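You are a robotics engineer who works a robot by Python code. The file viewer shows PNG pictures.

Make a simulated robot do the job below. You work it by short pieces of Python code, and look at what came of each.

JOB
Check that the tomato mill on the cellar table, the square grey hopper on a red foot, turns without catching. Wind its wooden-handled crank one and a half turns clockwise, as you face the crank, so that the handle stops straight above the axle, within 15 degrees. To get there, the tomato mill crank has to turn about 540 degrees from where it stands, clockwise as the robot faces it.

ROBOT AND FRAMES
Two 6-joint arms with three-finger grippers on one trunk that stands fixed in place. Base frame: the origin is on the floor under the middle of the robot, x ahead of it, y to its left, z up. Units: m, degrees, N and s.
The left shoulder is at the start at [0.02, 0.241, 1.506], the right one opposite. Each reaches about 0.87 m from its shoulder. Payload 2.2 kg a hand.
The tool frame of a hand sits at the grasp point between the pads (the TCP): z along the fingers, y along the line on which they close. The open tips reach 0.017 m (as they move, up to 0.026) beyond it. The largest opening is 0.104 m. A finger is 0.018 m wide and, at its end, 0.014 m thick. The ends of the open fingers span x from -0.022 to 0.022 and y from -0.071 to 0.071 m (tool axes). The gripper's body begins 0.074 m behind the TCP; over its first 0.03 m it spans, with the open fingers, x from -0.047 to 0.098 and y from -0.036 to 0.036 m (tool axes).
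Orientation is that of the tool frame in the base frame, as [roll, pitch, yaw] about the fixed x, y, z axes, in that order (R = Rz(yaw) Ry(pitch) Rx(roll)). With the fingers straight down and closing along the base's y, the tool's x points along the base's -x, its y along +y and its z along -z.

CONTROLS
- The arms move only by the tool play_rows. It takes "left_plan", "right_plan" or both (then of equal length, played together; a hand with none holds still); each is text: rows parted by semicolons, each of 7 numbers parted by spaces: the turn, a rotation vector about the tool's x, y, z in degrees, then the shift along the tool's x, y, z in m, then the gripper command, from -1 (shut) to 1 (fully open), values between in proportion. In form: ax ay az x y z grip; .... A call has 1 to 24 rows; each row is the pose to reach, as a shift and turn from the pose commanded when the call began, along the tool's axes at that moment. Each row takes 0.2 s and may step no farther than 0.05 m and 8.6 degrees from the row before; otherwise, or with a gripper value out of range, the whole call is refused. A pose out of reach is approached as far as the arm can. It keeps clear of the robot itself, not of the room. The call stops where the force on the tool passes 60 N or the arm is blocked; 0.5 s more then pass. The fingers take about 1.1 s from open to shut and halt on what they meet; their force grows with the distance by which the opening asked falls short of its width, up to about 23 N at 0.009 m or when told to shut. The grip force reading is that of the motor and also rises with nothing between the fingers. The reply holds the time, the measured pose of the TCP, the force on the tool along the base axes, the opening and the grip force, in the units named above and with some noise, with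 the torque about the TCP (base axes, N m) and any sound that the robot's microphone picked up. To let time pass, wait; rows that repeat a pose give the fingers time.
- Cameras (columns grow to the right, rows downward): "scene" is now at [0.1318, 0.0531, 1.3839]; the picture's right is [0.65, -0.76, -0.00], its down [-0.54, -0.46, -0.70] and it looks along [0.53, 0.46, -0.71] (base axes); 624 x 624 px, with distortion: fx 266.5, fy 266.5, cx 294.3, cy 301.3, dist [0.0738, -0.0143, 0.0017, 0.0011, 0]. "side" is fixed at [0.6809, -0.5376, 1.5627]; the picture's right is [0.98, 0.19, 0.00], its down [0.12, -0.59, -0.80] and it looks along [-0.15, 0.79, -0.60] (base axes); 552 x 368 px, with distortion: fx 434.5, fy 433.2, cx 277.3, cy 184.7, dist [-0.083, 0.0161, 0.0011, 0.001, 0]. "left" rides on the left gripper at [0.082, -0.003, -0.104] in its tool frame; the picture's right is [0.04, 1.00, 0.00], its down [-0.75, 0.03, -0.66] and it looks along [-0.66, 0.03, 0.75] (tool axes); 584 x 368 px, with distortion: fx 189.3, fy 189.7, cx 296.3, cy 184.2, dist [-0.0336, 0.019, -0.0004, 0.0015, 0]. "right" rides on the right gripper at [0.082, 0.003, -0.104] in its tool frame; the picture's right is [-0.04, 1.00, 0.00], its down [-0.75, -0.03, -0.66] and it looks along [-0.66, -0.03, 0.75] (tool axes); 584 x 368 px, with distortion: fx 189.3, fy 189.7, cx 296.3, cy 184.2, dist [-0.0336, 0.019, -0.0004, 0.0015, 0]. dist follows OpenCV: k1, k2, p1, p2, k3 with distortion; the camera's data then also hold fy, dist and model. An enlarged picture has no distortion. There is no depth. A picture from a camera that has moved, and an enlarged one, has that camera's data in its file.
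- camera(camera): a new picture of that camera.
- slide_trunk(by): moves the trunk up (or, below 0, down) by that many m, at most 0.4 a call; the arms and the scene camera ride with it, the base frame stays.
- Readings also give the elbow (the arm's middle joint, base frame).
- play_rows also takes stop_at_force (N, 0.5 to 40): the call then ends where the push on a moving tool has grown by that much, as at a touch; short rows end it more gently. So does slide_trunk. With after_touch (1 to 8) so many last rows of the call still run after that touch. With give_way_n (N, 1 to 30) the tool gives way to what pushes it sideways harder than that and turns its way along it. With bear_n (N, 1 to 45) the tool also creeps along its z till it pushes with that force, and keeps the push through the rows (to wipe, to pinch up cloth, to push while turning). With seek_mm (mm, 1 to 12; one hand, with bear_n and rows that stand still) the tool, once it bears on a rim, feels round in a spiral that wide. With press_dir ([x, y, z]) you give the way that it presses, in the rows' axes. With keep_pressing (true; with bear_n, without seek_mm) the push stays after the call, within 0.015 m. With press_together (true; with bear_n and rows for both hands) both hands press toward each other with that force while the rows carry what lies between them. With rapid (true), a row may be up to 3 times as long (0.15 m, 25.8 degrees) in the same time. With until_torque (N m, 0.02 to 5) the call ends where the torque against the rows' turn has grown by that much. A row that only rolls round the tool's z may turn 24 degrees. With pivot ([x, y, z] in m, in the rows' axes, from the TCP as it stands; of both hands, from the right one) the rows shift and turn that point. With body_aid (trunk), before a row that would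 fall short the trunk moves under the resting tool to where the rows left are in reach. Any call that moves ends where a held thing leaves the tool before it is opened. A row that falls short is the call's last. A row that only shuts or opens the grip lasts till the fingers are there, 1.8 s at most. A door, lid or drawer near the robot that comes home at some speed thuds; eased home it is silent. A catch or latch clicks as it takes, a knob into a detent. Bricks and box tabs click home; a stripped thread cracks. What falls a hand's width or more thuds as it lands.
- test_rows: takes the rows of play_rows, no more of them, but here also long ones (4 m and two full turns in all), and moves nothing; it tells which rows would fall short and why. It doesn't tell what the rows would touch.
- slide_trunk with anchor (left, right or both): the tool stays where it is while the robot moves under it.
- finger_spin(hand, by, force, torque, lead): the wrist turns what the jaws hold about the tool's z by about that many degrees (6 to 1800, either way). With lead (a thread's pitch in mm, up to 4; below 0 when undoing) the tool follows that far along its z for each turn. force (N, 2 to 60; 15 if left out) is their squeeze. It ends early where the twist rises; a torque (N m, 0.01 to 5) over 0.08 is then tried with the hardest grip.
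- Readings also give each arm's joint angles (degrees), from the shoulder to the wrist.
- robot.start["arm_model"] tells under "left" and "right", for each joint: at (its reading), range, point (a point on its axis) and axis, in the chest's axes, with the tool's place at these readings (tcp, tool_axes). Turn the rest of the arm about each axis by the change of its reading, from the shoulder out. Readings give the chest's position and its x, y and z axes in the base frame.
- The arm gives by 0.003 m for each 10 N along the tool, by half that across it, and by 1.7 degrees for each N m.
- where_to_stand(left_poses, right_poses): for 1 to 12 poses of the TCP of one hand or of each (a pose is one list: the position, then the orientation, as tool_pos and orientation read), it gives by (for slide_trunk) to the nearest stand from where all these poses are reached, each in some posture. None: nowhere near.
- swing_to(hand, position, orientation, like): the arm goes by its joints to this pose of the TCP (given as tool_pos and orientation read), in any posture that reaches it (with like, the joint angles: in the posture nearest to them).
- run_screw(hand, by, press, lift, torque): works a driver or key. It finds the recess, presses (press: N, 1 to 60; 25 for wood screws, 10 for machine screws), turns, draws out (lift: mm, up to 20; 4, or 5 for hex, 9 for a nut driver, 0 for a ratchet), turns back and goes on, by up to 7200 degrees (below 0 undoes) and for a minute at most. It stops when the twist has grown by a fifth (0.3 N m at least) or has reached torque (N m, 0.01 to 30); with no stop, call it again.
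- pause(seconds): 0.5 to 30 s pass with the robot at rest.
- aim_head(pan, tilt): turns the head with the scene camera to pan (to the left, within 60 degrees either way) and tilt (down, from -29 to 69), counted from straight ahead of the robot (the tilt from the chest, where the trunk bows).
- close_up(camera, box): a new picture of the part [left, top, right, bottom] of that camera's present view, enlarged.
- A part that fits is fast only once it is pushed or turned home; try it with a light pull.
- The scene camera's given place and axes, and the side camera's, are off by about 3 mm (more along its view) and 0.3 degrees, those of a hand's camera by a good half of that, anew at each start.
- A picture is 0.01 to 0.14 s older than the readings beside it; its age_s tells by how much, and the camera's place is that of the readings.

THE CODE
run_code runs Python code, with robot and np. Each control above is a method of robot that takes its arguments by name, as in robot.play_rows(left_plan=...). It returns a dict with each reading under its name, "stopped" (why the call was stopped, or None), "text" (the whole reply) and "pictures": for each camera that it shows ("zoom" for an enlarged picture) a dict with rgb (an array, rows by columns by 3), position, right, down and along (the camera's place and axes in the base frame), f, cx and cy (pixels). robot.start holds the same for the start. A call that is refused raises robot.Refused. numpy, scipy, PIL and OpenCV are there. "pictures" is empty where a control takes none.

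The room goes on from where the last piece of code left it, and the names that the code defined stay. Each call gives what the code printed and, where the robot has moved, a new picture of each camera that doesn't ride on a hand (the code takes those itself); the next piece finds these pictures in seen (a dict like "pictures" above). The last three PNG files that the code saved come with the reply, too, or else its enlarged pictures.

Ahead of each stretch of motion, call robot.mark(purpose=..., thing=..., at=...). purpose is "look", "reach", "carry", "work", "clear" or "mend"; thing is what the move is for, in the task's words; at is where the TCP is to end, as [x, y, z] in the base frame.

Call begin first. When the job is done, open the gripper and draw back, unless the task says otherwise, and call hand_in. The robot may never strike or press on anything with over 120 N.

Request:
begin()

```text
The code runs in /workdir/runs/start0.
time_s: 0.0
left_tool_pos: [0.3025, 0.4473, 1.1044]
left_orientation: [-180.0, 0.0, -179.9]
left_force: [1.1, 1.0, -0.4]
left_moment: [-0.01, -0.03, 0.01]
left_opening: 0.1041
left_finger_force: 0.1
left_joint angles: [-17.6, 65.3, 0.0, 117.1, 60.3, -84.9, 24.6]
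left_elbow: [0.0048, 0.5532, 1.3593]
right_tool_pos: [0.5155, -0.2405, 1.1162]
right_orientation: [-179.9, 0.0, -179.9]
right_force: [-0.7, -0.3, -0.4]
right_moment: [0.0, -0.01, -0.01]
right_opening: 0.1037
right_finger_force: 0.2
right_joint angles: [29.5, 0.0, 0.0, 85.8, 0.0, -115.2, 0.0]
right_elbow: [0.215, -0.2415, 1.2211]
trunk travel left (down, up): [-0.698, 0.044]
chest position: [0.0011, -0.0003, 1.5054]
chest axes: [[1.0, 0.0, -0.0008], [0.0, 1.0, -0.0002], [0.0008, 0.0002, 1.0]]
head pan, tilt: [40.8, 45.4]
at 0 s; pictures: scene, side
```

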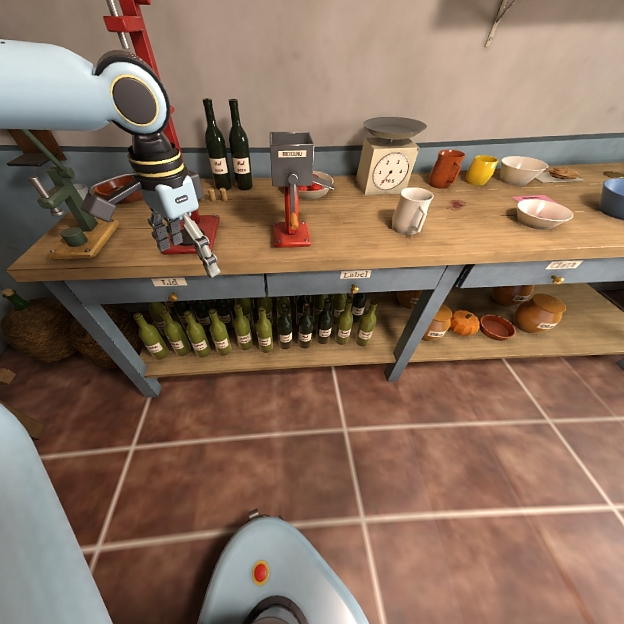

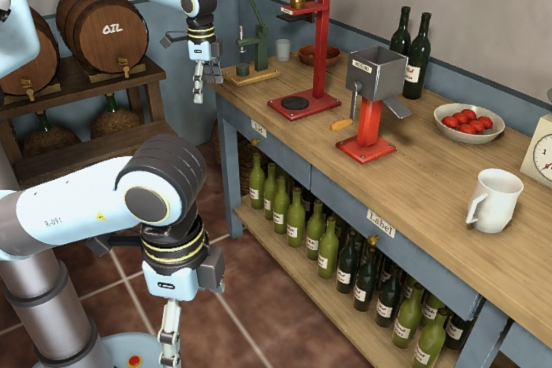

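```python
import json
from PIL import Image
print({k:(v if k not in ('pictures','text') else None) for k,v in robot.start.items()})
for k,p in robot.start['pictures'].items():
    print(k,{a:(b if a!='rgb' else b.shape) for a,b in p.items()})
z1=robot.close_up(camera='scene',box=[235,125,355,255])
z2=robot.close_up(camera='side',box=[315,40,425,170])
for z in (z1,z2):
    p=z['pictures']['zoom']; print({a:(b if a!='rgb' else b.shape) for a,b in p.items()})
Image.fromarray(z1['pictures']['zoom']['rgb']).save('z1.png')
Image.fromarray(z2['pictures']['zoom']['rgb']).save('z2.png')
```

```text
{'stopped': None, 'text': None, 'time_s': 0.0, 'left_tool_pos': [0.3025, 0.4473, 1.1044], 'left_orientation': [-180.0, 0.0, -179.9], 'left_force': [1.1, 1.0, -0.4], 'left_moment': [-0.01, -0.03, 0.01], 'left_opening': 0.1041, 'left_finger_force': 0.1, 'left_joint angles': [-17.6, 65.3, 0.0, 117.1, 60.3, -84.9, 24.6], 'left_elbow': [0.0048, 0.5532, 1.3593], 'right_tool_pos': [0.5155, -0.2405, 1.1162], 'right_orientation': [-179.9, 0.0, -179.9], 'right_force': [-0.7, -0.3, -0.4], 'right_moment': [0.0, -0.01, -0.01], 'right_opening': 0.1037, 'right_finger_force': 0.2, 'right_joint angles': [29.5, 0.0, 0.0, 85.8, 0.0, -115.2, 0.0], 'right_elbow': [0.215, -0.2415, 1.2211], 'trunk travel left (down, up)': [-0.698, 0.044], 'chest position': [0.0011, -0.0003, 1.5054], 'chest axes': [[1.0, 0.0, -0.0008], [0.0, 1.0, -0.0002], [0.0008, 0.0002, 1.0]], 'head pan, tilt': [40.8, 45.4], 'pictures': None, 'arm_model': {'left': {'at': [-17.62, 65.28, 0.0, 117.13, 60.34, -84.95, 24.57], 'range': [[-66.0, 170.0], [-23.0, 147.0], [0.0, 0.0], [2.0, 144.0], [-164.0, 164.0], [-115.0, 115.0], [-172.0, 172.0]], 'point': [[0.0196, 0.17, 0.0003], [0.0196, 0.2409, 0.0003], [0.0065, 0.3345, -0.0407], [0.0051, 0.5527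, -0.1457], [0.1068, 0.5353, -0.1695], [0.302, 0.4461, -0.1884], [0.302, 0.4461, -0.2434]], 'axis': [[0.0, -1.0, -0.0002], [0.9532, 0.0, -0.3024], [0.0, 0.0, 0.0], [-0.2747, -0.4181, -0.8659], [-0.906, 0.4141, 0.0874], [-0.4158, -0.9095, -0.0005], [-0.0008, -0.0002, 1.0]], 'slides': [False, False, False, False, False, False, False], 'tcp': [0.3021, 0.4462, -0.4005], 'tool_axes': [[-1.0, 0.0, -0.0008], [0.0, 1.0, 0.0002], [0.0008, 0.0002, -1.0]]}, 'right': {'at': [29.46, 0.0, 0.0, 85.76, 0.0, -115.17, 0.0], 'range': [[-66.0, 170.0], [-23.0, 147.0], [0.0, 0.0], [2.0, 144.0], [-164.0, 164.0], [-115.0, 115.0], [-172.0, 172.0]], 'point': [[0.0196, -0.1705, 0.0002], [0.0196, -0.2414, 0.0002], [0.0702, -0.2414, -0.0894], [0.2149, -0.2414, -0.2836], [0.3196, -0.2414, -0.2679], [0.5145, -0.2414, -0.176], [0.5145, -0.2414, -0.231]], 'axis': [[0.0, -1.0, -0.0002], [-0.8705, 0.0001, -0.4921], [0.0, 0.0, 0.0], [0.0, -1.0, -0.0002], [0.9045, -0.0001, 0.4264], [0.0, -1.0, -0.0001], [0.0012, 0.0001, -1.0]], 'slides': [False, False, False, False, False, False, False], 'tcp': [0.5147, -0.2414, -0.3882], 'tool_axes': [[-1.0, 0.0, -0.0012], [0.0, 1.0, 0.0001], [0.0012, 0.0001, -1.0]]}}}
scene {'position': array([0.1318, 0.0531, 1.3839]), 'right': array([ 6.530e-01, -7.573e-01, -1.000e-04]), 'down': array([-0.5391, -0.4648, -0.7023]), 'along': array([ 0.5319,  0.4587, -0.7118]), 'f': 266.5, 'cx': 294.3, 'cy': 301.3, 'fy': 266.5, 'dist': array([ 0.0738, -0.0143,  0.0017,  0.0011,  0.    ]), 'model': 'radial', 'age_s': 0.046, 'rgb': (624, 624, 3)}
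right {'position': array([ 0.433 , -0.2374,  1.2213]), 'right': array([3.990e-02, 9.992e-01, 9.000e-04]), 'down': array([ 0.7536, -0.0307,  0.6566]), 'along': array([ 0.6562, -0.0255, -0.7542]), 'f': 189.3, 'cx': 296.3, 'cy': 184.2, 'fy': 189.7, 'dist': array([-0.0336,  0.019 , -0.0004,  0.0015,  0.    ]), 'model': 'radial', 'age_s': 0.045, 'rgb': (368, 584, 3)}
left {'position': array([0.2219, 0.4436, 1.2074]), 'right': array([-0.0392,  0.9992,  0.0013]), 'down': array([0.7535, 0.0287, 0.6569]), 'along': array([ 0.6563,  0.0268, -0.754 ]), 'f': 189.3, 'cx': 296.3, 'cy': 184.2, 'fy': 189.7, 'dist': array([-0.0336,  0.019 , -0.0004,  0.0015,  0.    ]), 'model': 'radial', 'age_s': 0.046, 'rgb': (368, 584, 3)}
side {'position': array([ 0.6809, -0.5376,  1.5627]), 'right': array([0.9814, 0.1918, 0.    ]), 'down': array([ 0.115 , -0.5884, -0.8004]), 'along': array([-0.1535,  0.7855, -0.5995]), 'f': 434.5, 'cx': 277.3, 'cy': 184.7, 'fy': 433.2, 'dist': array([-0.083 ,  0.0161,  0.0011,  0.001 ,  0.    ]), 'model': 'radial', 'age_s': 0.073, 'rgb': (368, 552, 3)}
{'position': array([0.1318, 0.0531, 1.3839]), 'right': array([ 6.530e-01, -7.573e-01, -1.000e-04]), 'down': array([-0.5391, -0.4648, -0.7023]), 'along': array([ 0.5319,  0.4587, -0.7118]), 'f': 1320.7, 'cx': 308.8, 'cy': 852.4, 'age_s': 0.046, 'rgb': (624, 624, 3)}
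{'position': array([ 0.6809, -0.5376,  1.5627]), 'right': array([0.9814, 0.1918, 0.    ]), 'down': array([ 0.115 , -0.5884, -0.8004]), 'along': array([-0.1535,  0.7855, -0.5995]), 'f': 1214.1, 'cx': 13.1, 'cy': 413.4, 'age_s': 0.073, 'rgb': (372, 552, 3)}
at 0 s; pictures: z1.png, z2.png
```

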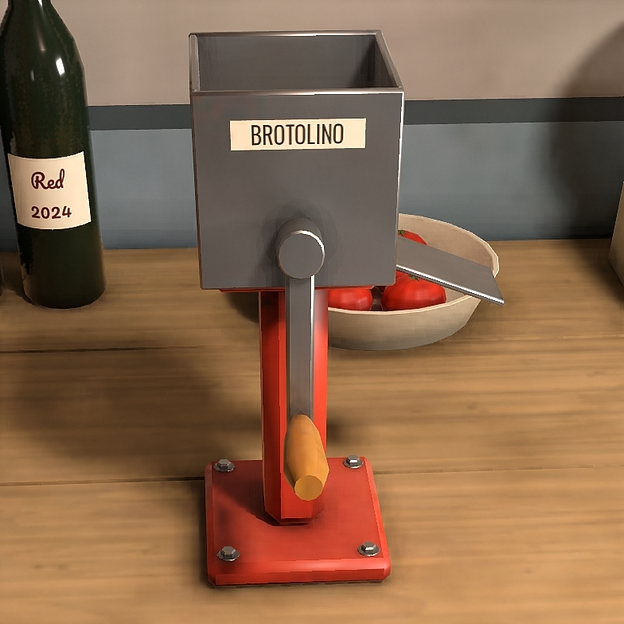

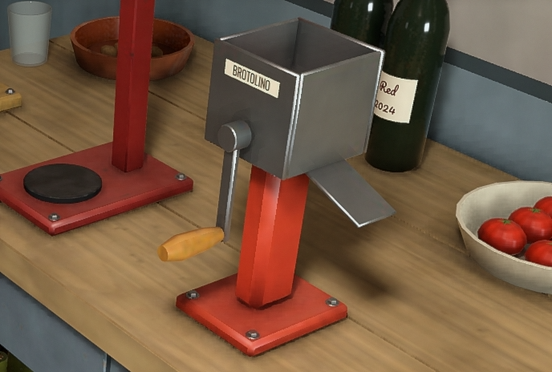

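```python
import cv2
Z1=z1['pictures']['zoom'];Z2=z2['pictures']['zoom']
z3=robot.close_up(camera='scene',box=[265,165,325,240]); Z3=z3['pictures']['zoom']
z4=robot.close_up(camera='side',box=[322,72,392,142]); Z4=z4['pictures']['zoom']
for p in (Z3,Z4): print({a:(b if a!='rgb' else b.shape) for a,b in p.items()})
Image.fromarray(Z3['rgb']).resize((1248,1248),Image.LANCZOS).save('z3.png')
Image.fromarray(Z4['rgb']).resize((Z4['rgb'].shape[1]*2,Z4['rgb'].shape[0]*2),Image.LANCZOS).save('z4.png')
Image.fromarray(robot.start['pictures']['left']['rgb']).resize((1168,736),Image.LANCZOS).save('l.png')
def ray(p,u,v):
    if 'dist' in p:
        K=np.array([[p['f'],0,p['cx']],[0,p['fy'],p['cy']],[0,0,1]])
        x,y=cv2.undistortPoints(np.array([[[u,v]]],float),K,np.array(p['dist']))[0,0]
    else:
        x,y=(u-p['cx'])/p['f'],(v-p['cy'])/p['f']
    d=p['right']*x+p['down']*y+p['along']
    return np.array(p['position']),d/np.linalg.norm(d)
def tri(*obs):
    A=np.zeros((3,3));b=np.zeros(3);rs=[ray(*o) for o in obs]
    for o,d in rs:
        M=np.eye(3)-np.outer(d,d);A+=M;b+=M@o
    X=np.linalg.solve(A,b)
    return X,[float(np.linalg.norm(np.cross(X-o,d))) for o,d in rs]
def proj(p,X):
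    d=np.array(X)-p['position'];c=np.array([d@p['right'],d@p['down'],d@p['along']])
    if 'dist' in p:
        K=np.array([[p['f'],0,p['cx']],[0,p['fy'],p['cy']],[0,0,1]])
        return cv2.projectPoints(c[None],np.zeros(3),np.zeros(3),K,np.array(p['dist']))[0][0,0]
    return np.array([p['cx']+p['f']*c[0]/c[2],p['cy']+p['f']*c[1]/c[2]])
np.set_printoptions(precision=4,suppress=True)
for n,a,b in [('hub',(301,254),(228,138)),('tip',(308,487),(164,252)),('top FL',(191,93),(217,40)),('top FR',(403,91),(301,75)),('top BR',(380,32),(384,51)),('top BL',(191,34),(299,18)),('bolt FL',(228,552),(192,294)),('bolt FR',(368,548),(253,334)),('bolt BR',(352,461),(332,302)),('chute',(504,302),(359,226))]:
    print(n,tri((Z1,*a),(Z2,*b)))
```

```text
{'position': array([0.1318, 0.0531, 1.3839]), 'right': array([ 6.530e-01, -7.573e-01, -1.000e-04]), 'down': array([-0.5391, -0.4648, -0.7023]), 'along': array([ 0.5319,  0.4587, -0.7118]), 'f': 2272.5, 'cx': 306.2, 'cy': 1144.9, 'age_s': 0.046, 'rgb': (624, 624, 3)}
{'position': array([ 0.6809, -0.5376,  1.5627]), 'right': array([0.9814, 0.1918, 0.    ]), 'down': array([ 0.115 , -0.5884, -0.8004]), 'along': array([-0.1535,  0.7855, -0.5995]), 'f': 2263.0, 'cx': -142.6, 'cy': 595.6, 'age_s': 0.073, 'rgb': (372, 552, 3)}
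hub (array([0.675 , 0.5254, 1.1021]), [0.005171741788775515, 0.0051717417887758455])
tip (array([0.6283, 0.4806, 1.0019]), [0.004396921869881447, 0.0043969218698815165])
top FL (array([0.6542, 0.5804, 1.1732]), [0.005676322801695818, 0.005676322801696151])
top FR (array([0.7305, 0.5046, 1.1731]), [0.00437339797072383, 0.004373397970724165])
top BR (array([0.8033, 0.5776, 1.1738]), [0.005164480949633, 0.005164480949633224])
top BL (array([0.7276, 0.652 , 1.1744]), [0.005710649842105365, 0.005710649842105642])
bolt FL (array([0.6567, 0.5732, 0.9059]), [0.006125669748805901, 0.0061256697488058605])
bolt FR (array([0.7222, 0.5095, 0.9044]), [0.00563608888737834, 0.005636088887378313])
bolt BR (array([0.8004, 0.5872, 0.9051]), [0.0064708701024987665, 0.0064708701024987336])
chute (array([0.7992, 0.4743, 1.0511]), [0.0051082982594433555, 0.005108298259443143])
at 0 s; pictures: z3.png, z4.png, l.png
```

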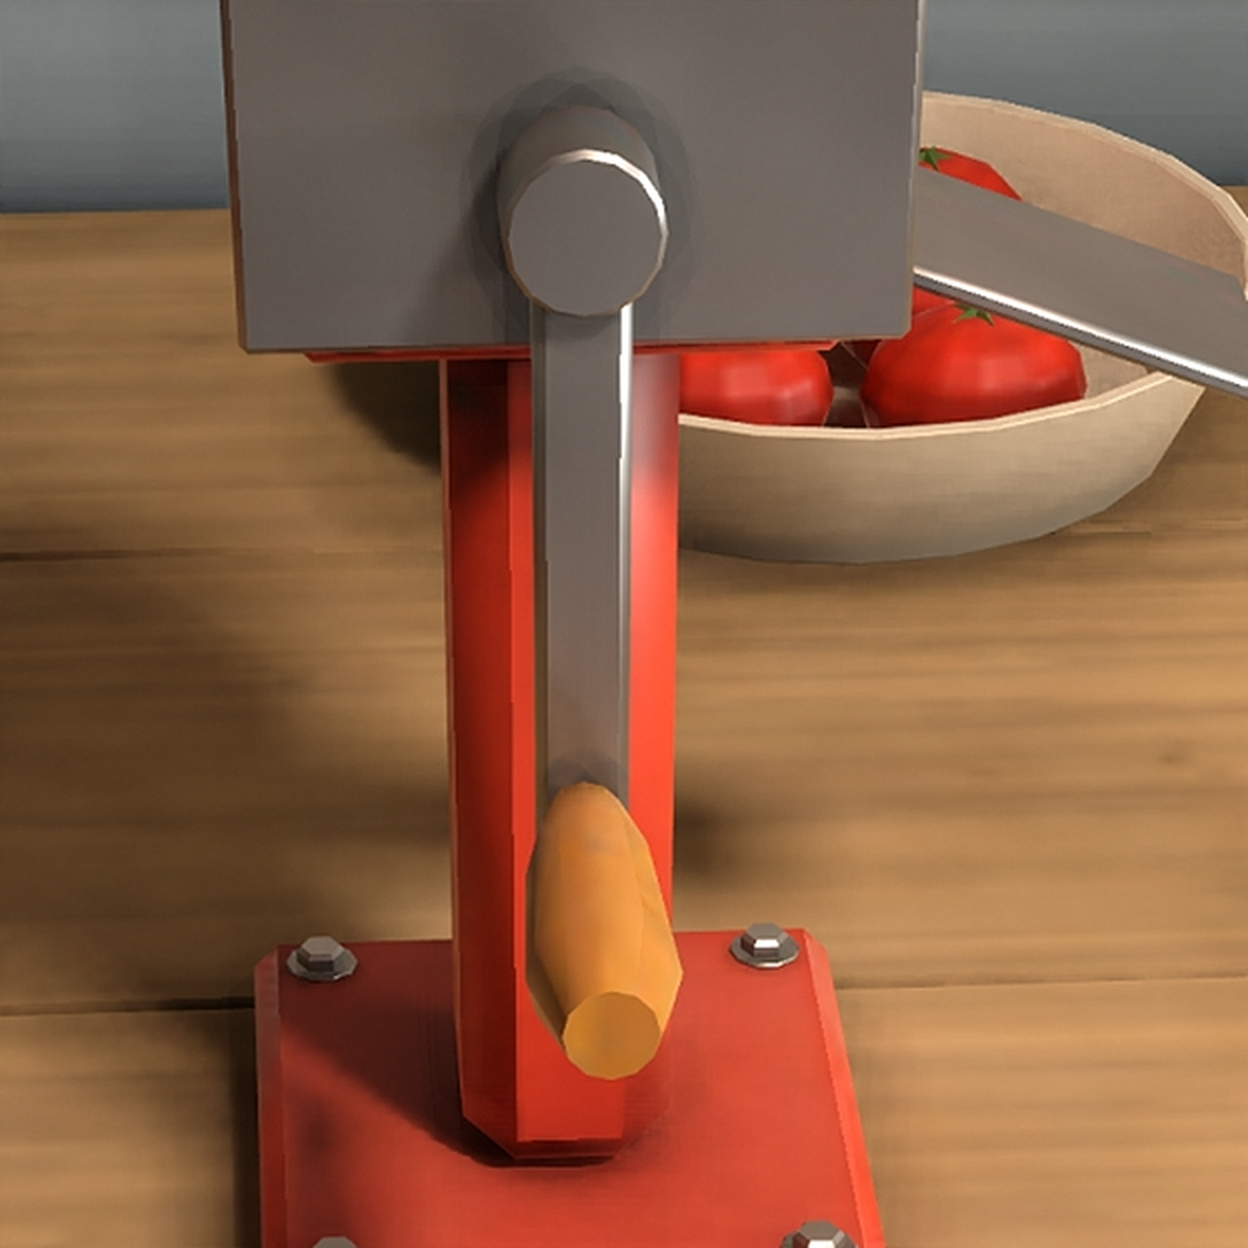

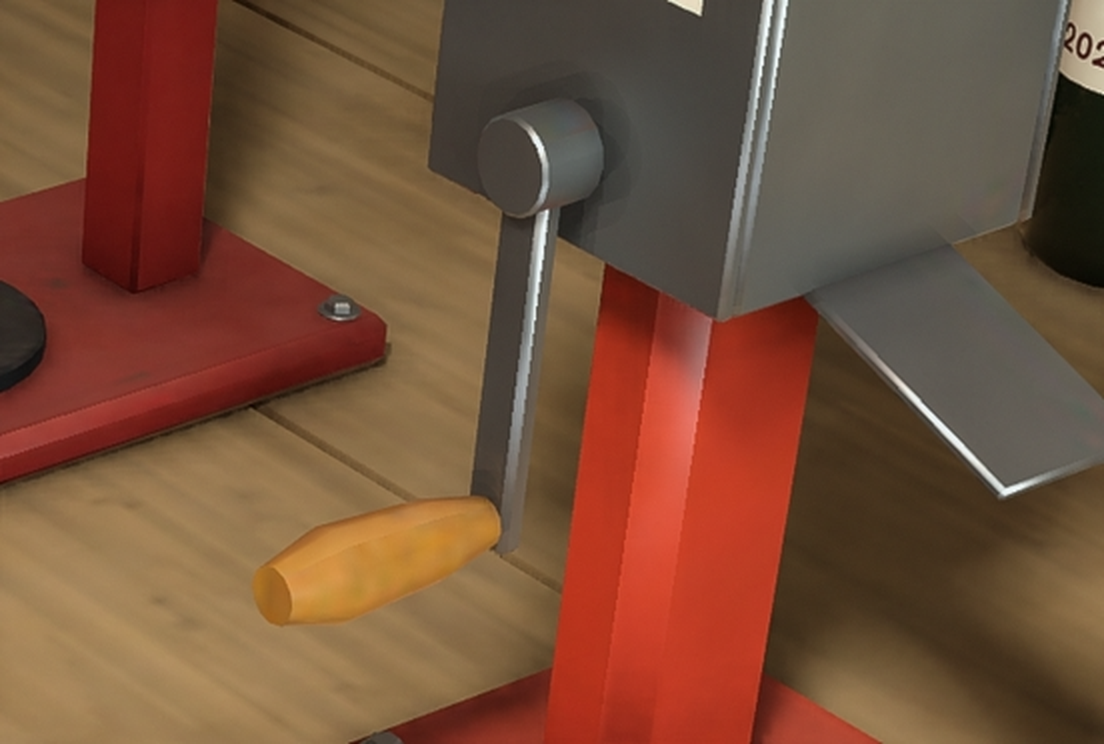

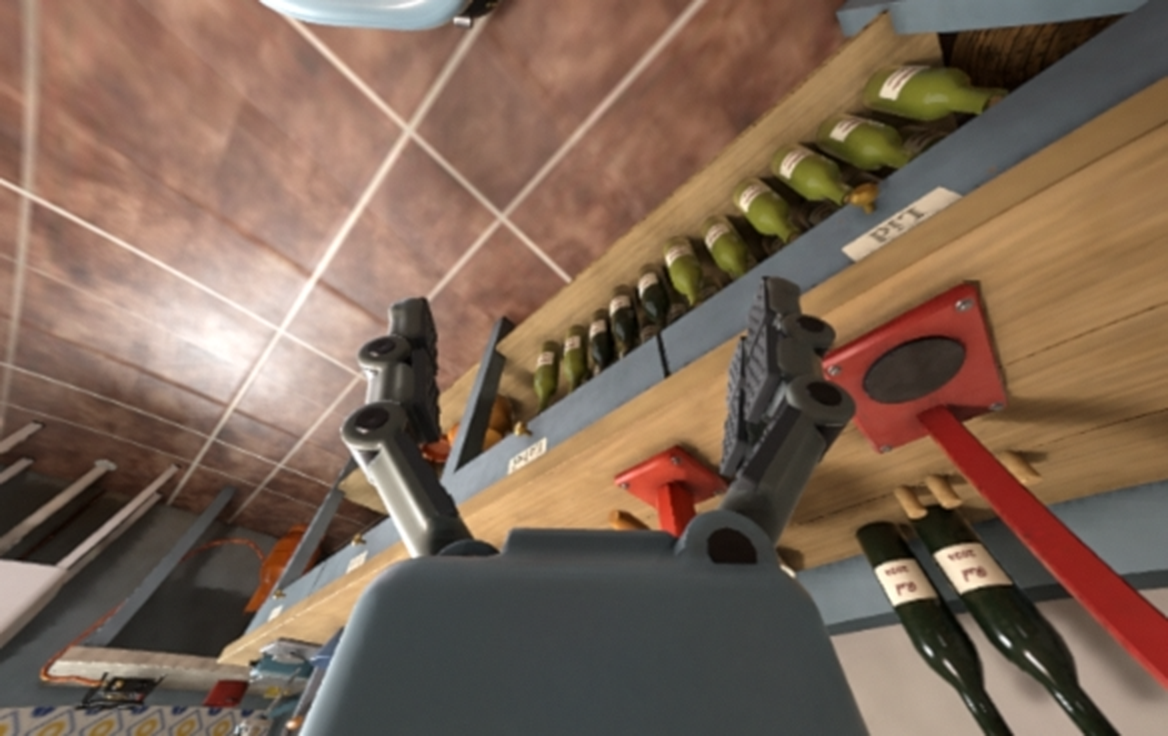

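```python
from scipy.spatial.transform import Rotation as Rot
from scipy.optimize import least_squares
for n_,a,b in [('hub',(587/2,234/2),(510/2,165/2)),('tip',(611/2,1035/2),(272/2,596/2)),('box BR',(910/2,335/2),(722/2,320/2)),('box BL',(243/2,351/2),(430/2,168/2))]:
    print(n_,tri((Z3,*a),(Z4,*b)))
AM=robot.start['arm_model']['left']
def fk(q,full=False):
    T=np.eye(4);pts=[]
    for i in range(7):
        ax=np.array(AM['axis'][i]);p=np.array(AM['point'][i])
        pts.append(T[:3,:3]@p+T[:3,3])
        if np.linalg.norm(ax)<.5: continue
        R=Rot.from_rotvec(ax/np.linalg.norm(ax)*np.radians(q[i]-AM['at'][i])).as_matrix()
        M=np.eye(4);M[:3,:3]=R;M[:3,3]=p-R@p;T=T@M
    P=T[:3,:3]@np.array(AM['tcp'])+T[:3,3];R=T[:3,:3]@np.array(AM['tool_axes']).T
    return (P,R,pts) if full else (P,R)
idx=[0,1,3,4,5,6]
lo=np.array([AM['range'][i][0] for i in idx]);hi=np.array([AM['range'][i][1] for i in idx])
def ik(P,R,q0,chest):
    def f(x):
        q=np.zeros(7);q[idx]=x;p,r=fk(q)
        return np.r_[(p+chest-P)*10,Rot.from_matrix(r@R.T).as_rotvec()]
    s=least_squares(f,np.clip(np.array(q0)[idx],lo+.01,hi-.01),bounds=(lo,hi))
    q=np.zeros(7);q[idx]=s.x
    return q,np.linalg.norm(s.fun)
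n=np.array([1,1,0])/2**.5; rt=np.array([1,-1,0])/2**.5; up=np.array([0,0,1.])
C0=np.array([0.6283,0.4806,1.102])+0.03*n
def toolR(tilt,roll):
    z=n*np.cos(np.radians(tilt))-up*np.sin(np.radians(tilt))
    y=-rt; x=np.cross(y,z)
    return np.c_[x,y,z]@Rot.from_euler('z',roll,degrees=True).as_matrix()
def cpos(a,C=C0,r=0.1):
    a=np.radians(a); return C+r*(np.cos(a)*up+np.sin(a)*rt)
q0=robot.start['left_joint angles']
for dz in (-0.1,-0.2,-0.3):
  for tilt in (0,20,35):
    q=q0;Q=[];E=[]
    for a in range(180,540,30):
        q,e=ik(cpos(a),toolR(tilt,0),q,np.array([0.001,0,1.5054+dz]));Q.append(q);E.append(e)
    Q=np.array(Q);print(dz,tilt,'err',round(max(E),3),'first',Q[0].round(0),'min',Q.min(0).round(0),'max',Q.max(0).round(0))
```

```text
hub (array([0.6735, 0.5239, 1.1024]), [0.005096761898061008, 0.0050967618980611576])
tip (array([0.6274, 0.4793, 1.0015]), [0.005149585233972487, 0.005149585233972289])
box BR (array([0.7287, 0.5023, 1.076 ]), [0.004832318627916178, 0.004832318627916188])
box BL (array([0.6528, 0.5798, 1.0756]), [0.005376935904433571, 0.005376935904433513])
-0.1 0 err 0.0 first [  29.   11.    0.   43. -102.  -40.  117.] min [  12.    4.    0.   33. -107.  -47.   62.] max [ 40.  26.   0.  89. -50. -38. 120.]
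-0.1 20 err 0.0 first [ 26.  13.   0.  60. -51. -41.  70.] min [ 14.   5.   0.  52. -56. -65.  42.] max [ 40.  31.   0.  93. -20. -41.  72.]
-0.1 35 err 0.0 first [ 30.  16.   0.  63. -26. -52.  51.] min [ 20.   7.   0.  53. -34. -79.  35.] max [ 45.  33.   0.  91.  -4. -52.  52.]
-0.2 0 err 0.0 first [ 24.  13.   0.  69. -74. -40.  85.] min [ 14.   5.   0.  61. -79. -56.  46.] max [ 39.  32.   0.  99. -36. -40.  85.]
-0.2 20 err 0.0 first [ 27.  16.   0.  77. -36. -53.  53.] min [ 18.   6.   0.  68. -44. -77.  33.] max [ 45.  36.   0. 100. -12. -53.  53.]
-0.2 35 err 0.0 first [ 32.  18.   0.  77. -19. -67.  42.] min [ 25.   8.   0.  66. -29. -90.  29.] max [ 53.  37.   0.  96.   1. -66.  42.]
-0.3 0 err 0.0 first [ 26.  16.   0.  84. -55. -47.  62.] min [ 18.   5.   0.  74. -62. -65.  34.] max [ 46.  37.   0. 104. -25. -46.  62.]
-0.3 20 err 0.0 first [ 32.  18.   0.  87. -29. -65.  42.] min [ 26.   6.   0.  75. -39. -86.  25.] max [ 56.  39.   0. 103.  -7. -64.  43.]
-0.3 35 err 0.0 first [ 39.  20.   0.  84. -16. -79.  35.] min [ 34.   8.   0.  68. -28. -99.  22.] max [ 64.  39.   0.  97.   3. -78.  36.]
at 0 s; pictures: none, as the robot has not moved
```

```python
S=robot.start['pictures']['scene'];SD=robot.start['pictures']['side']
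def onz(p,u,v,z):
    o,d=ray(p,u,v);return o+d*(z-o[2])/d[2]
for uv in [(100,268),(292,260),(440,254)]:
    X=onz(S,*uv,0.89);print('edge',X,X@n,X@rt)
for uv in [(268,104),(291,119),(340,102)]:
    X=onz(SD,*uv,0.905);print('press base',X,X@n,X@rt)
print('C0',C0@n,C0@rt)
RG=toolR(0,90);print(RG,Rot.from_matrix(RG).as_euler('xyz',degrees=True))
eul=lambda R:Rot.from_matrix(R).as_euler('xyz',degrees=True)
poses=[list(map(float,np.r_[cpos(a),eul(RG)])) for a in range(0,360,45)]
print(robot.where_to_stand(left_poses=poses)['text'])
dz=-0.17;chest=np.array([0.001,0,1.5054+dz])
Pst=np.array(robot.start['left_tool_pos'])+[0,0,dz];Rst=Rot.from_euler('xyz',robot.start['left_orientation'],degrees=True).as_matrix()
Ppre=cpos(180)-0.09*n
q=q0
rv=Rot.from_matrix(Rst.T@RG).as_rotvec();print(np.degrees(np.linalg.norm(rv)))
for s in np.linspace(0,1,9):
    q,e=ik(Pst+(Ppre-Pst)*s,Rst@Rot.from_rotvec(rv*s).as_matrix(),q,chest);print(round(s,2),q.round(0),round(e,3),fk(q,True)[2][3]+chest)
for a in range(180,541,45):
    q,e=ik(cpos(a),RG,q,chest);print(a,q.round(0),round(e,3),fk(q,True)[2][3]+chest)
```

```text
edge [0.2391 0.8819 0.89  ] 0.7926700249069873 -0.4545274063361193
edge [0.6311 0.4931 0.89  ] 0.7949389360169089 0.0976400925628853
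edge [0.9483 0.1662 0.89  ] 0.7880584679046292 0.5530821532733503
press base [0.3942 0.7656 0.905 ] 0.8200963588992047 -0.2626392762001686
press base [0.4882 0.6751 0.905 ] 0.8225760210726423 -0.13215395301963778
press base [0.6318 0.8286 0.905 ] 1.0326123720095066 -0.13916184054940423
C0 0.8141107096577624 0.104439671581253
[[-0.7071 -0.      0.7071]
 [ 0.7071  0.      0.7071]
 [-0.      1.      0.    ]] [ 90.   0. 135.]
by: -0.4
98.45683161969788
0.0 [-18.  66.   0. 117.  61. -85.  25.] 0.0 [0.006  0.5536 1.1917]
0.12 [  -8.   50.    0.  119.   39. -100.   16.] 0.0 [0.0192 0.5034 1.1125]
0.25 [  -2.   37.    0.  119.   16. -105.    2.] 0.0 [0.039  0.4456 1.0591]
0.38 [   1.   26.    0.  117.   -5. -101.  -12.] 0.0 [0.055  0.3892 1.0266]
0.5 [  3.  17.   0. 113. -22. -91. -21.] 0.0 [0.0657 0.3422 1.0094]
0.62 [  4.  11.   0. 108. -35. -79. -25.] 0.0 [0.0738 0.3086 1.002 ]
0.75 [  5.   8.   0. 102. -47. -66. -24.] 0.0 [0.0832 0.2888 1.0002]
0.88 [  8.   7.   0.  93. -61. -54. -18.] 0.0 [0.0971 0.2804 1.002 ]
1.0 [ 11.   7.   0.  83. -79. -44.  -6.] 0.0 [0.1178 0.2802 1.0074]
180 [ 24.  12.   0.  63. -81. -39.   3.] 0.0 [0.186  0.315  1.0426]
225 [ 15.  22.   0.  78. -64. -41.  -7.] 0.0 [0.1331 0.3673 1.0355]
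270 [ 12.  30.   0.  92. -47. -47. -19.] 0.0 [0.1147 0.4116 1.0515]
315 [ 20.  28.   0.  96. -40. -53. -32.] 0.0 [0.1513 0.4038 1.0616]
360 [ 30.  17.   0.  90. -46. -52. -39.] 0.0 [0.2112 0.343  1.0674]
405 [ 36.   8.   0.  76. -61. -48. -31.] 0.0 [0.2457 0.2875 1.079 ]
450 [ 37.   4.   0.  61. -77. -44. -13.] 0.0 [0.2529 0.2673 1.0825]
495 [ 33.   6.   0.  55. -86. -41.   2.] 0.0 [0.2342 0.2789 1.068 ]
540 [ 24.  12.   0.  63. -81. -39.   3.] 0.0 [0.186  0.315  1.0426]
at 0 s; pictures: scene, side
```

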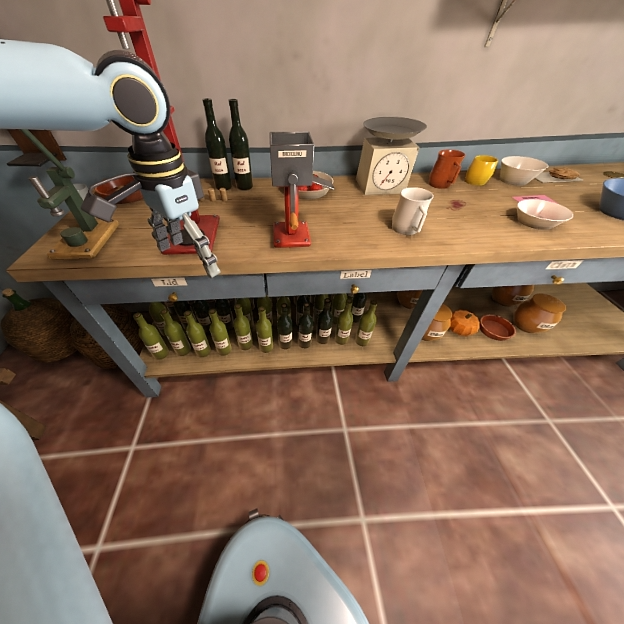

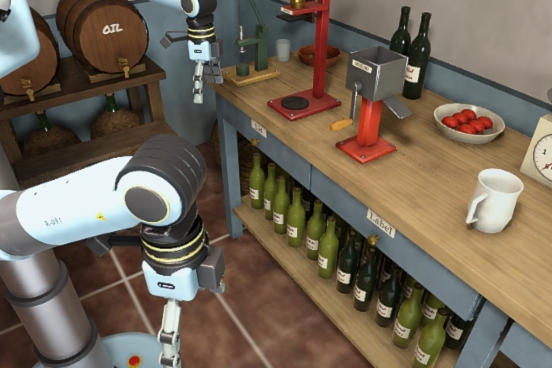

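```python
def P6(P,R): return list(map(float,np.r_[P,eul(R)]))
for tilt,roll in [(0,90),(0,0),(0,45),(0,180),(15,90),(20,0),(30,0)]:
    R=toolR(tilt,roll)
    out=[robot.where_to_stand(left_poses=[P6(cpos(a),R)])['text'] for a in range(0,360,45)]
    print(tilt,roll,out,robot.where_to_stand(left_poses=[P6(cpos(a),R) for a in range(0,360,45)])['text'])
def rowstr(P0,R0,poses,grips):
    rows=[]
    for (P,R),g in zip(poses,grips):
        rv=np.degrees(Rot.from_matrix(R0.T@R).as_rotvec());d=R0.T@(P-P0)
        rows.append(' '.join(f'{x:.3f}' for x in rv)+' '+' '.join(f'{x:.5f}' for x in d)+f' {g:.3f}')
    return '; '.join(rows)
P0=np.array(robot.start['left_tool_pos'])
print(robot.test_rows(left_plan=rowstr(P0,Rst,[(Ppre,RG)]+[(cpos(a),RG) for a in range(180,541,45)],[1]*10))['text'])
```

```text
0 90 ['by: -0.1', 'by: -0.3', 'by: -0.4', 'by: -0.4', 'by: -0.3', 'by: -0.2', 'by: -0.2', 'by: -0.1'] by: -0.4
code5:5: UserWarning: Gimbal lock detected. Setting third angle to zero since it is not possible to uniquely determine all angles.
  out=[robot.where_to_stand(left_poses=[P6(cpos(a),R)])['text'] for a in range(0,360,45)]
code5:6: UserWarning: Gimbal lock detected. Setting third angle to zero since it is not possible to uniquely determine all angles.
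  print(tilt,roll,out,robot.where_to_stand(left_poses=[P6(cpos(a),R) for a in range(0,360,45)])['text'])
0 0 ['by: -0.1', 'by: -0.3', 'by: -0.4', 'by: -0.4', 'by: -0.3', 'by: -0.2', 'by: -0.2', 'by: -0.1'] by: -0.4
0 45 ['by: -0.1', 'by: -0.3', 'by: -0.4', 'by: -0.4', 'by: -0.3', 'by: -0.2', 'by: -0.2', 'by: -0.1'] by: -0.4
0 180 ['by: -0.1', 'by: -0.3', 'by: -0.4', 'by: -0.4', 'by: -0.3', 'by: -0.2', 'by: -0.2', 'by: -0.1'] by: -0.4
15 90 ['by: -0.1', 'by: -0.3', 'by: -0.4', 'by: -0.4', 'by: -0.3', 'by: -0.2', 'by: -0.1', 'by: -0.1'] by: -0.4
20 0 ['by: -0.1', 'by: -0.3', 'by: -0.4', 'by: -0.4', 'by: -0.3', 'by: -0.2', 'by: -0.1', 'by: -0.1'] by: -0.4
30 0 ['by: -0.1', 'by: -0.2', 'by: -0.4', 'by: -0.4', 'by: -0.3', 'by: -0.2', 'by: -0.1', 'by: 0.0'] by: -0.3
left hand would fall short: row 2, 3, 8, 9, 10 (row 2: the arm is stretched; short by 0.069 m and 0.0 degrees; the last pose is in reach with the trunk moved by -0.15 m; with body_aid the robot looks for a place from which the rows are in reach)
at 0 s; pictures: scene, side
```

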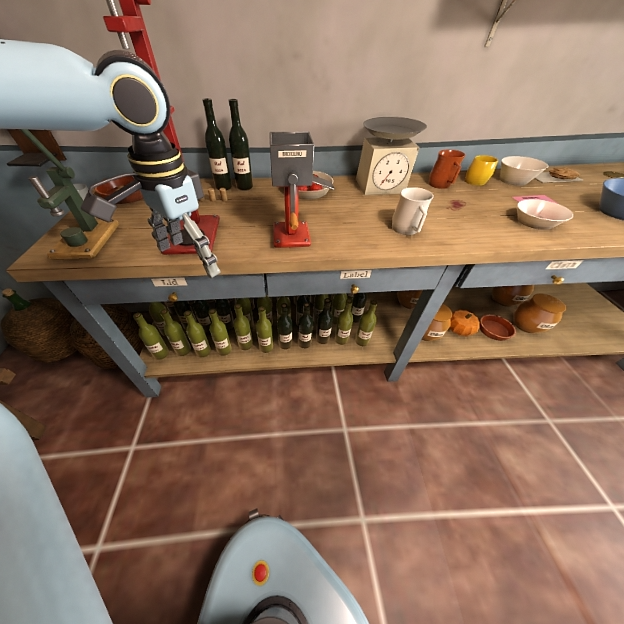

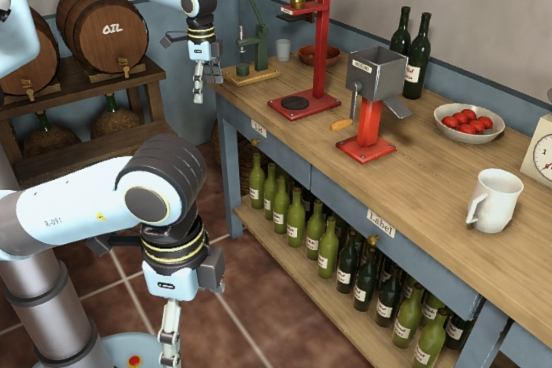

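```python
robot.mark(purpose='reach',thing='wooden handle of the tomato mill crank',at=[float(x) for x in cpos(180)])
r=robot.slide_trunk(by=-0.25);print(r['text'])
def pose(r): return np.array(r['left_tool_pos']),Rot.from_euler('xyz',r['left_orientation'],degrees=True).as_matrix()
P0,R0=pose(r)
print(robot.test_rows(left_plan=rowstr(P0,R0,[(Ppre,RG)]+[(cpos(a),RG) for a in range(180,541,30)],[1]*14))['text'])
```

```text
time_s: 3.6
left_tool_pos: [0.3032, 0.4472, 0.8538]
left_orientation: [-180.0, 0.0, -179.9]
left_force: [0.9, 0.2, -0.3]
left_moment: [0.01, 0.0, 0.0]
left_opening: 0.1041
left_finger_force: 0.1
left_joint angles: [-19.3, 69.4, 0.0, 118.4, 62.2, -80.6, 26.8]
left_elbow: [0.0119, 0.5626, 1.1342]
right_tool_pos: [0.5133, -0.2423, 0.8549]
right_orientation: [180.0, -0.9, 179.9]
right_force: [0.2, -0.7, 0.2]
right_moment: [0.01, 0.01, -0.02]
right_opening: 0.1037
right_finger_force: 0.2
right_joint angles: [29.4, 0.0, 0.0, 86.7, 0.0, -115.0, 0.0]
right_elbow: [0.2116, -0.2414, 0.9656]
trunk travel left (down, up): [-0.448, 0.294]
chest position: [0.0102, -0.0005, 1.2568]
chest axes: [[0.9994, 0.0, -0.0351], [0.0, 1.0, -0.0002], [0.0351, 0.0002, 0.9994]]
head pan, tilt: [40.8, 45.4]
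every row is in reach
at 4 s; pictures: scene, side
```

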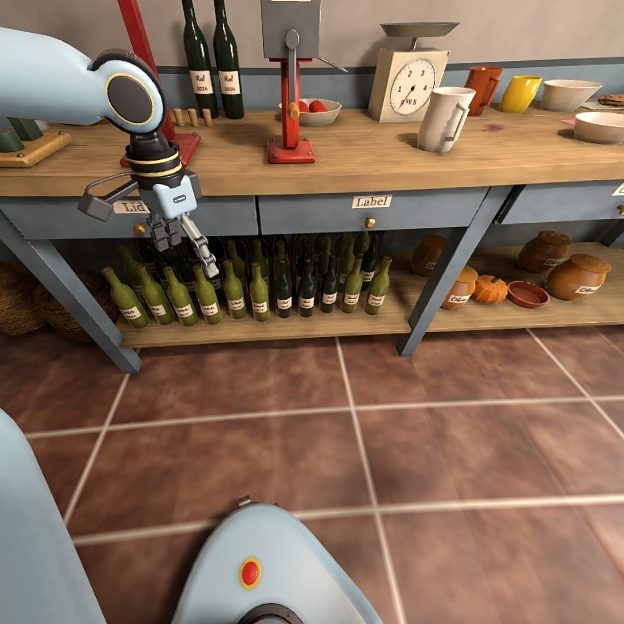

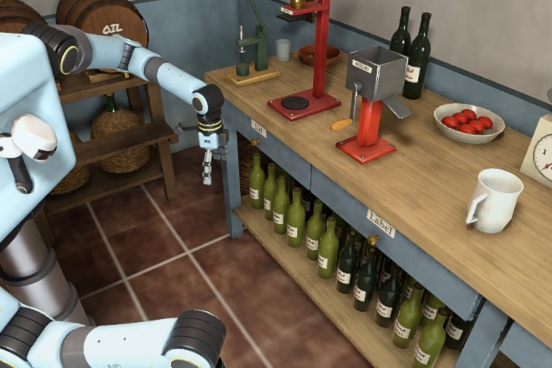

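```python
z5=robot.close_up(camera='scene',box=[240,15,350,125]); Z5=z5['pictures']['zoom']
print({a:(b if a!='rgb' else b.shape) for a,b in Z5.items()})
Image.fromarray(Z5['rgb']).resize((1248,1248),Image.LANCZOS).save('z5.png')
print(proj(Z5,[0.6735,0.5239,1.1024])*2,proj(Z5,[0.6274,0.4793,1.0015])*2)
```

```text
{'position': array([0.1346, 0.0531, 1.133 ]), 'right': array([ 0.6531, -0.7573,  0.    ]), 'down': array([-0.5391, -0.4648, -0.7024]), 'along': array([ 0.5319,  0.4587, -0.7118]), 'f': 1554.7, 'cx': 308.9, 'cy': 1603.2, 'age_s': 0.039, 'rgb': (624, 624, 3)}
[590.6346 313.5676] [ 612.6465 1111.3504]
at 4 s; pictures: z5.png
```

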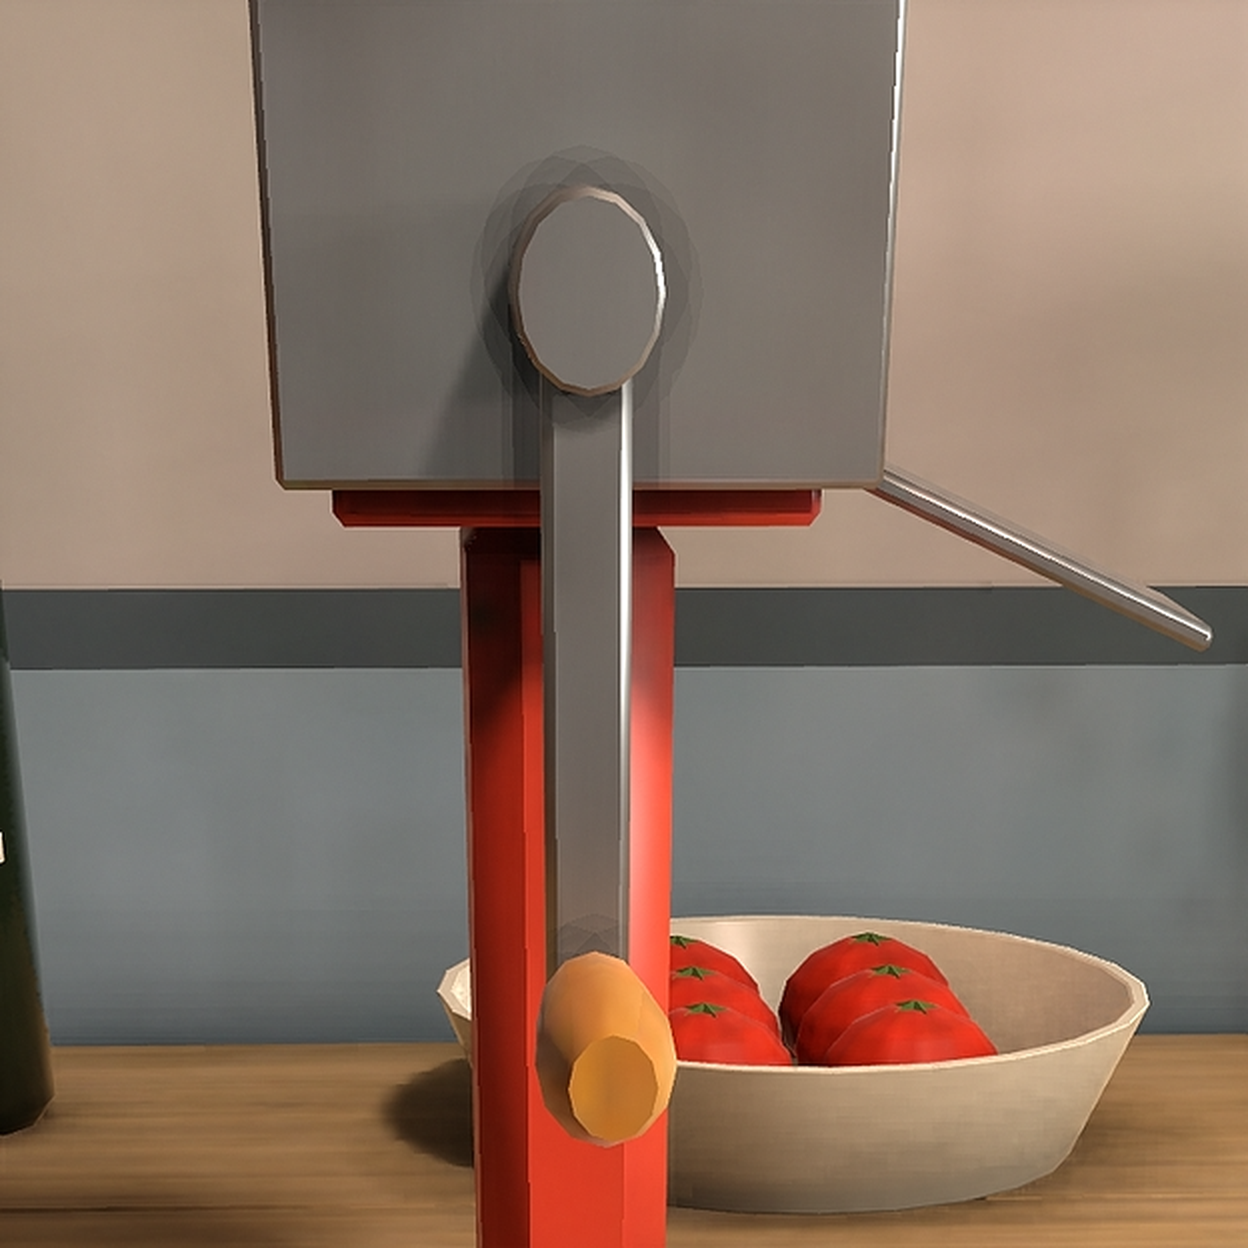

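```python
Ppre=cpos(180)-0.09*n+np.array([0,0,0.001])
N=16
def ease(t): 
    # trapezoid speed profile
    a=0.25;v=1/(1-a)
    return np.where(t<a,v*t*t/(2*a),np.where(t>1-a,1-v*(1-t)**2/(2*a),v*(t-a/2)))
ss=ease(np.arange(1,N+1)/N)
rv=Rot.from_matrix(R0.T@RG).as_rotvec()
print(np.degrees(np.linalg.norm(rv))*np.diff(np.r_[0,ss]).max())
# curve that arrives along the axle
Pm=Ppre-0.08*n
path=[((1-s)**2*P0+2*s*(1-s)*Pm+s*s*Ppre,R0@Rot.from_rotvec(rv*s).as_matrix()) for s in ss]
print(max(np.linalg.norm(a[0]-b[0]) for a,b in zip(path[1:],path[:-1])))
plan=rowstr(P0,R0,path,[1-0.8*s for s in ss])
t=robot.test_rows(left_plan=plan)['text'];print(t)
if 'every row' in t:
    r=robot.play_rows(left_plan=plan);print(r['text'])
    Pc,Rc=Ppre.copy(),RG.copy()
    L1=robot.camera(camera='left')['pictures']['left']
    print({a:(b if a!='rgb' else b.shape) for a,b in L1.items()})
    Image.fromarray(L1['rgb']).resize((1168,736),Image.LANCZOS).save('l1.png')
    print(proj(L1,[0.6735,0.5239,1.1024]),proj(L1,[0.6274,0.4793,1.0015]))
```

```text
8.20473596830816
0.037991958450113994
left hand would fall short: row 5 (row 5: joint 5 at its end (1 is at the shoulder); short by 0.01 m and 2.0 degrees; another posture of the arm reaches the last pose; with body_aid the robot looks for a place from which the rows are in reach)
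at 4 s; pictures: scene, side
```

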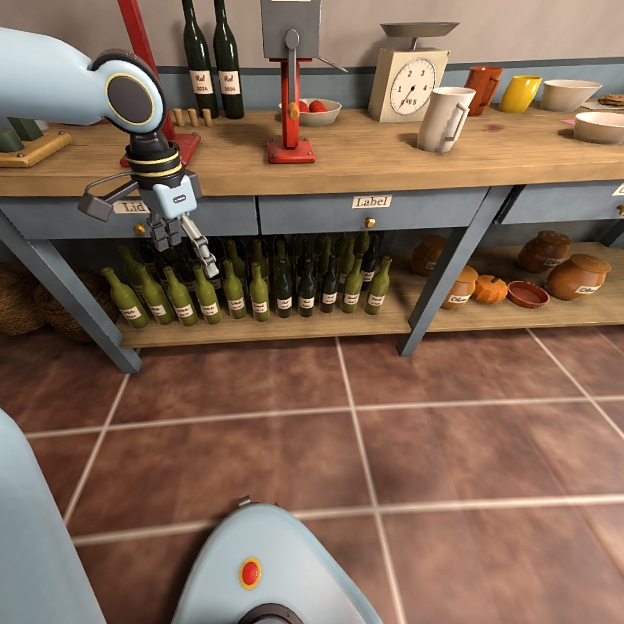

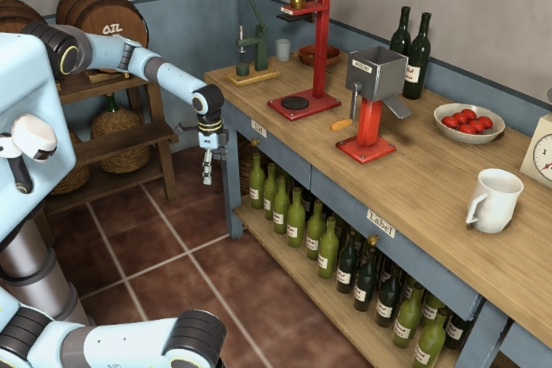

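```python
path=[(P0+(Ppre-P0)*s,R0@Rot.from_rotvec(rv*s).as_matrix()) for s in ss]
plan=rowstr(P0,R0,path,[1-0.8*s for s in ss])
t=robot.test_rows(left_plan=plan)['text'];print(t)
if 'every row' in t:
    r=robot.play_rows(left_plan=plan);print(r['text'])
    Pc,Rc=Ppre.copy(),RG.copy()
    L1=robot.camera(camera='left')['pictures']['left']
    print({a:(b if a!='rgb' else b.shape) for a,b in L1.items()})
    Image.fromarray(L1['rgb']).resize((1168,736),Image.LANCZOS).save('l1.png')
    print(proj(L1,[0.6735,0.5239,1.1024]),proj(L1,[0.6274,0.4793,1.0015]))
```

```text
every row is in reach
time_s: 7.2
left_tool_pos: [0.5868, 0.4378, 1.0044]
left_orientation: [90.0, -0.1, 135.0]
left_force: [0.1, -0.4, 0.7]
left_moment: [-0.01, 0.02, -0.01]
left_opening: 0.0634
left_finger_force: 0.1
left_joint angles: [13.7, 7.8, 0.0, 97.5, -64.3, -49.2, -25.8]
left_elbow: [0.1286, 0.2867, 0.9298]
right_tool_pos: [0.5127, -0.241, 0.8541]
right_orientation: [180.0, -0.9, 179.9]
right_force: [0.2, 0.0, -0.5]
right_moment: [0.0, 0.02, -0.01]
right_opening: 0.1037
right_finger_force: 0.0
right_joint angles: [29.4, 0.0, 0.0, 86.5, 0.0, -114.9, 0.0]
right_elbow: [0.2116, -0.2414, 0.9656]
left joints allow a turn about the tool's z of: [140.0, -190.0]
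trunk travel left (down, up): [-0.448, 0.294]
chest position: [0.0105, -0.0006, 1.2568]
chest axes: [[0.9994, 0.0, -0.0354], [0.0, 1.0, 0.0], [0.0354, 0.0, 0.9994]]
head pan, tilt: [40.8, 45.4]
{'position': array([0.4565, 0.4205, 1.0001]), 'right': array([-0.0268,  0.0292,  0.9992]), 'down': array([ 0.0716, -0.997 ,  0.0311]), 'along': array([0.9971, 0.0724, 0.0245]), 'f': 189.3, 'cx': 296.3, 'cy': 184.2, 'fy': 189.7, 'dist': array([-0.0336,  0.019 , -0.0004,  0.0015,  0.    ]), 'model': 'radial', 'age_s': 0.022, 'rgb': (368, 584, 3)}
[378.9187 113.9952] [294.7366 133.9757]
at 7 s; pictures: scene, side, l1.png
```

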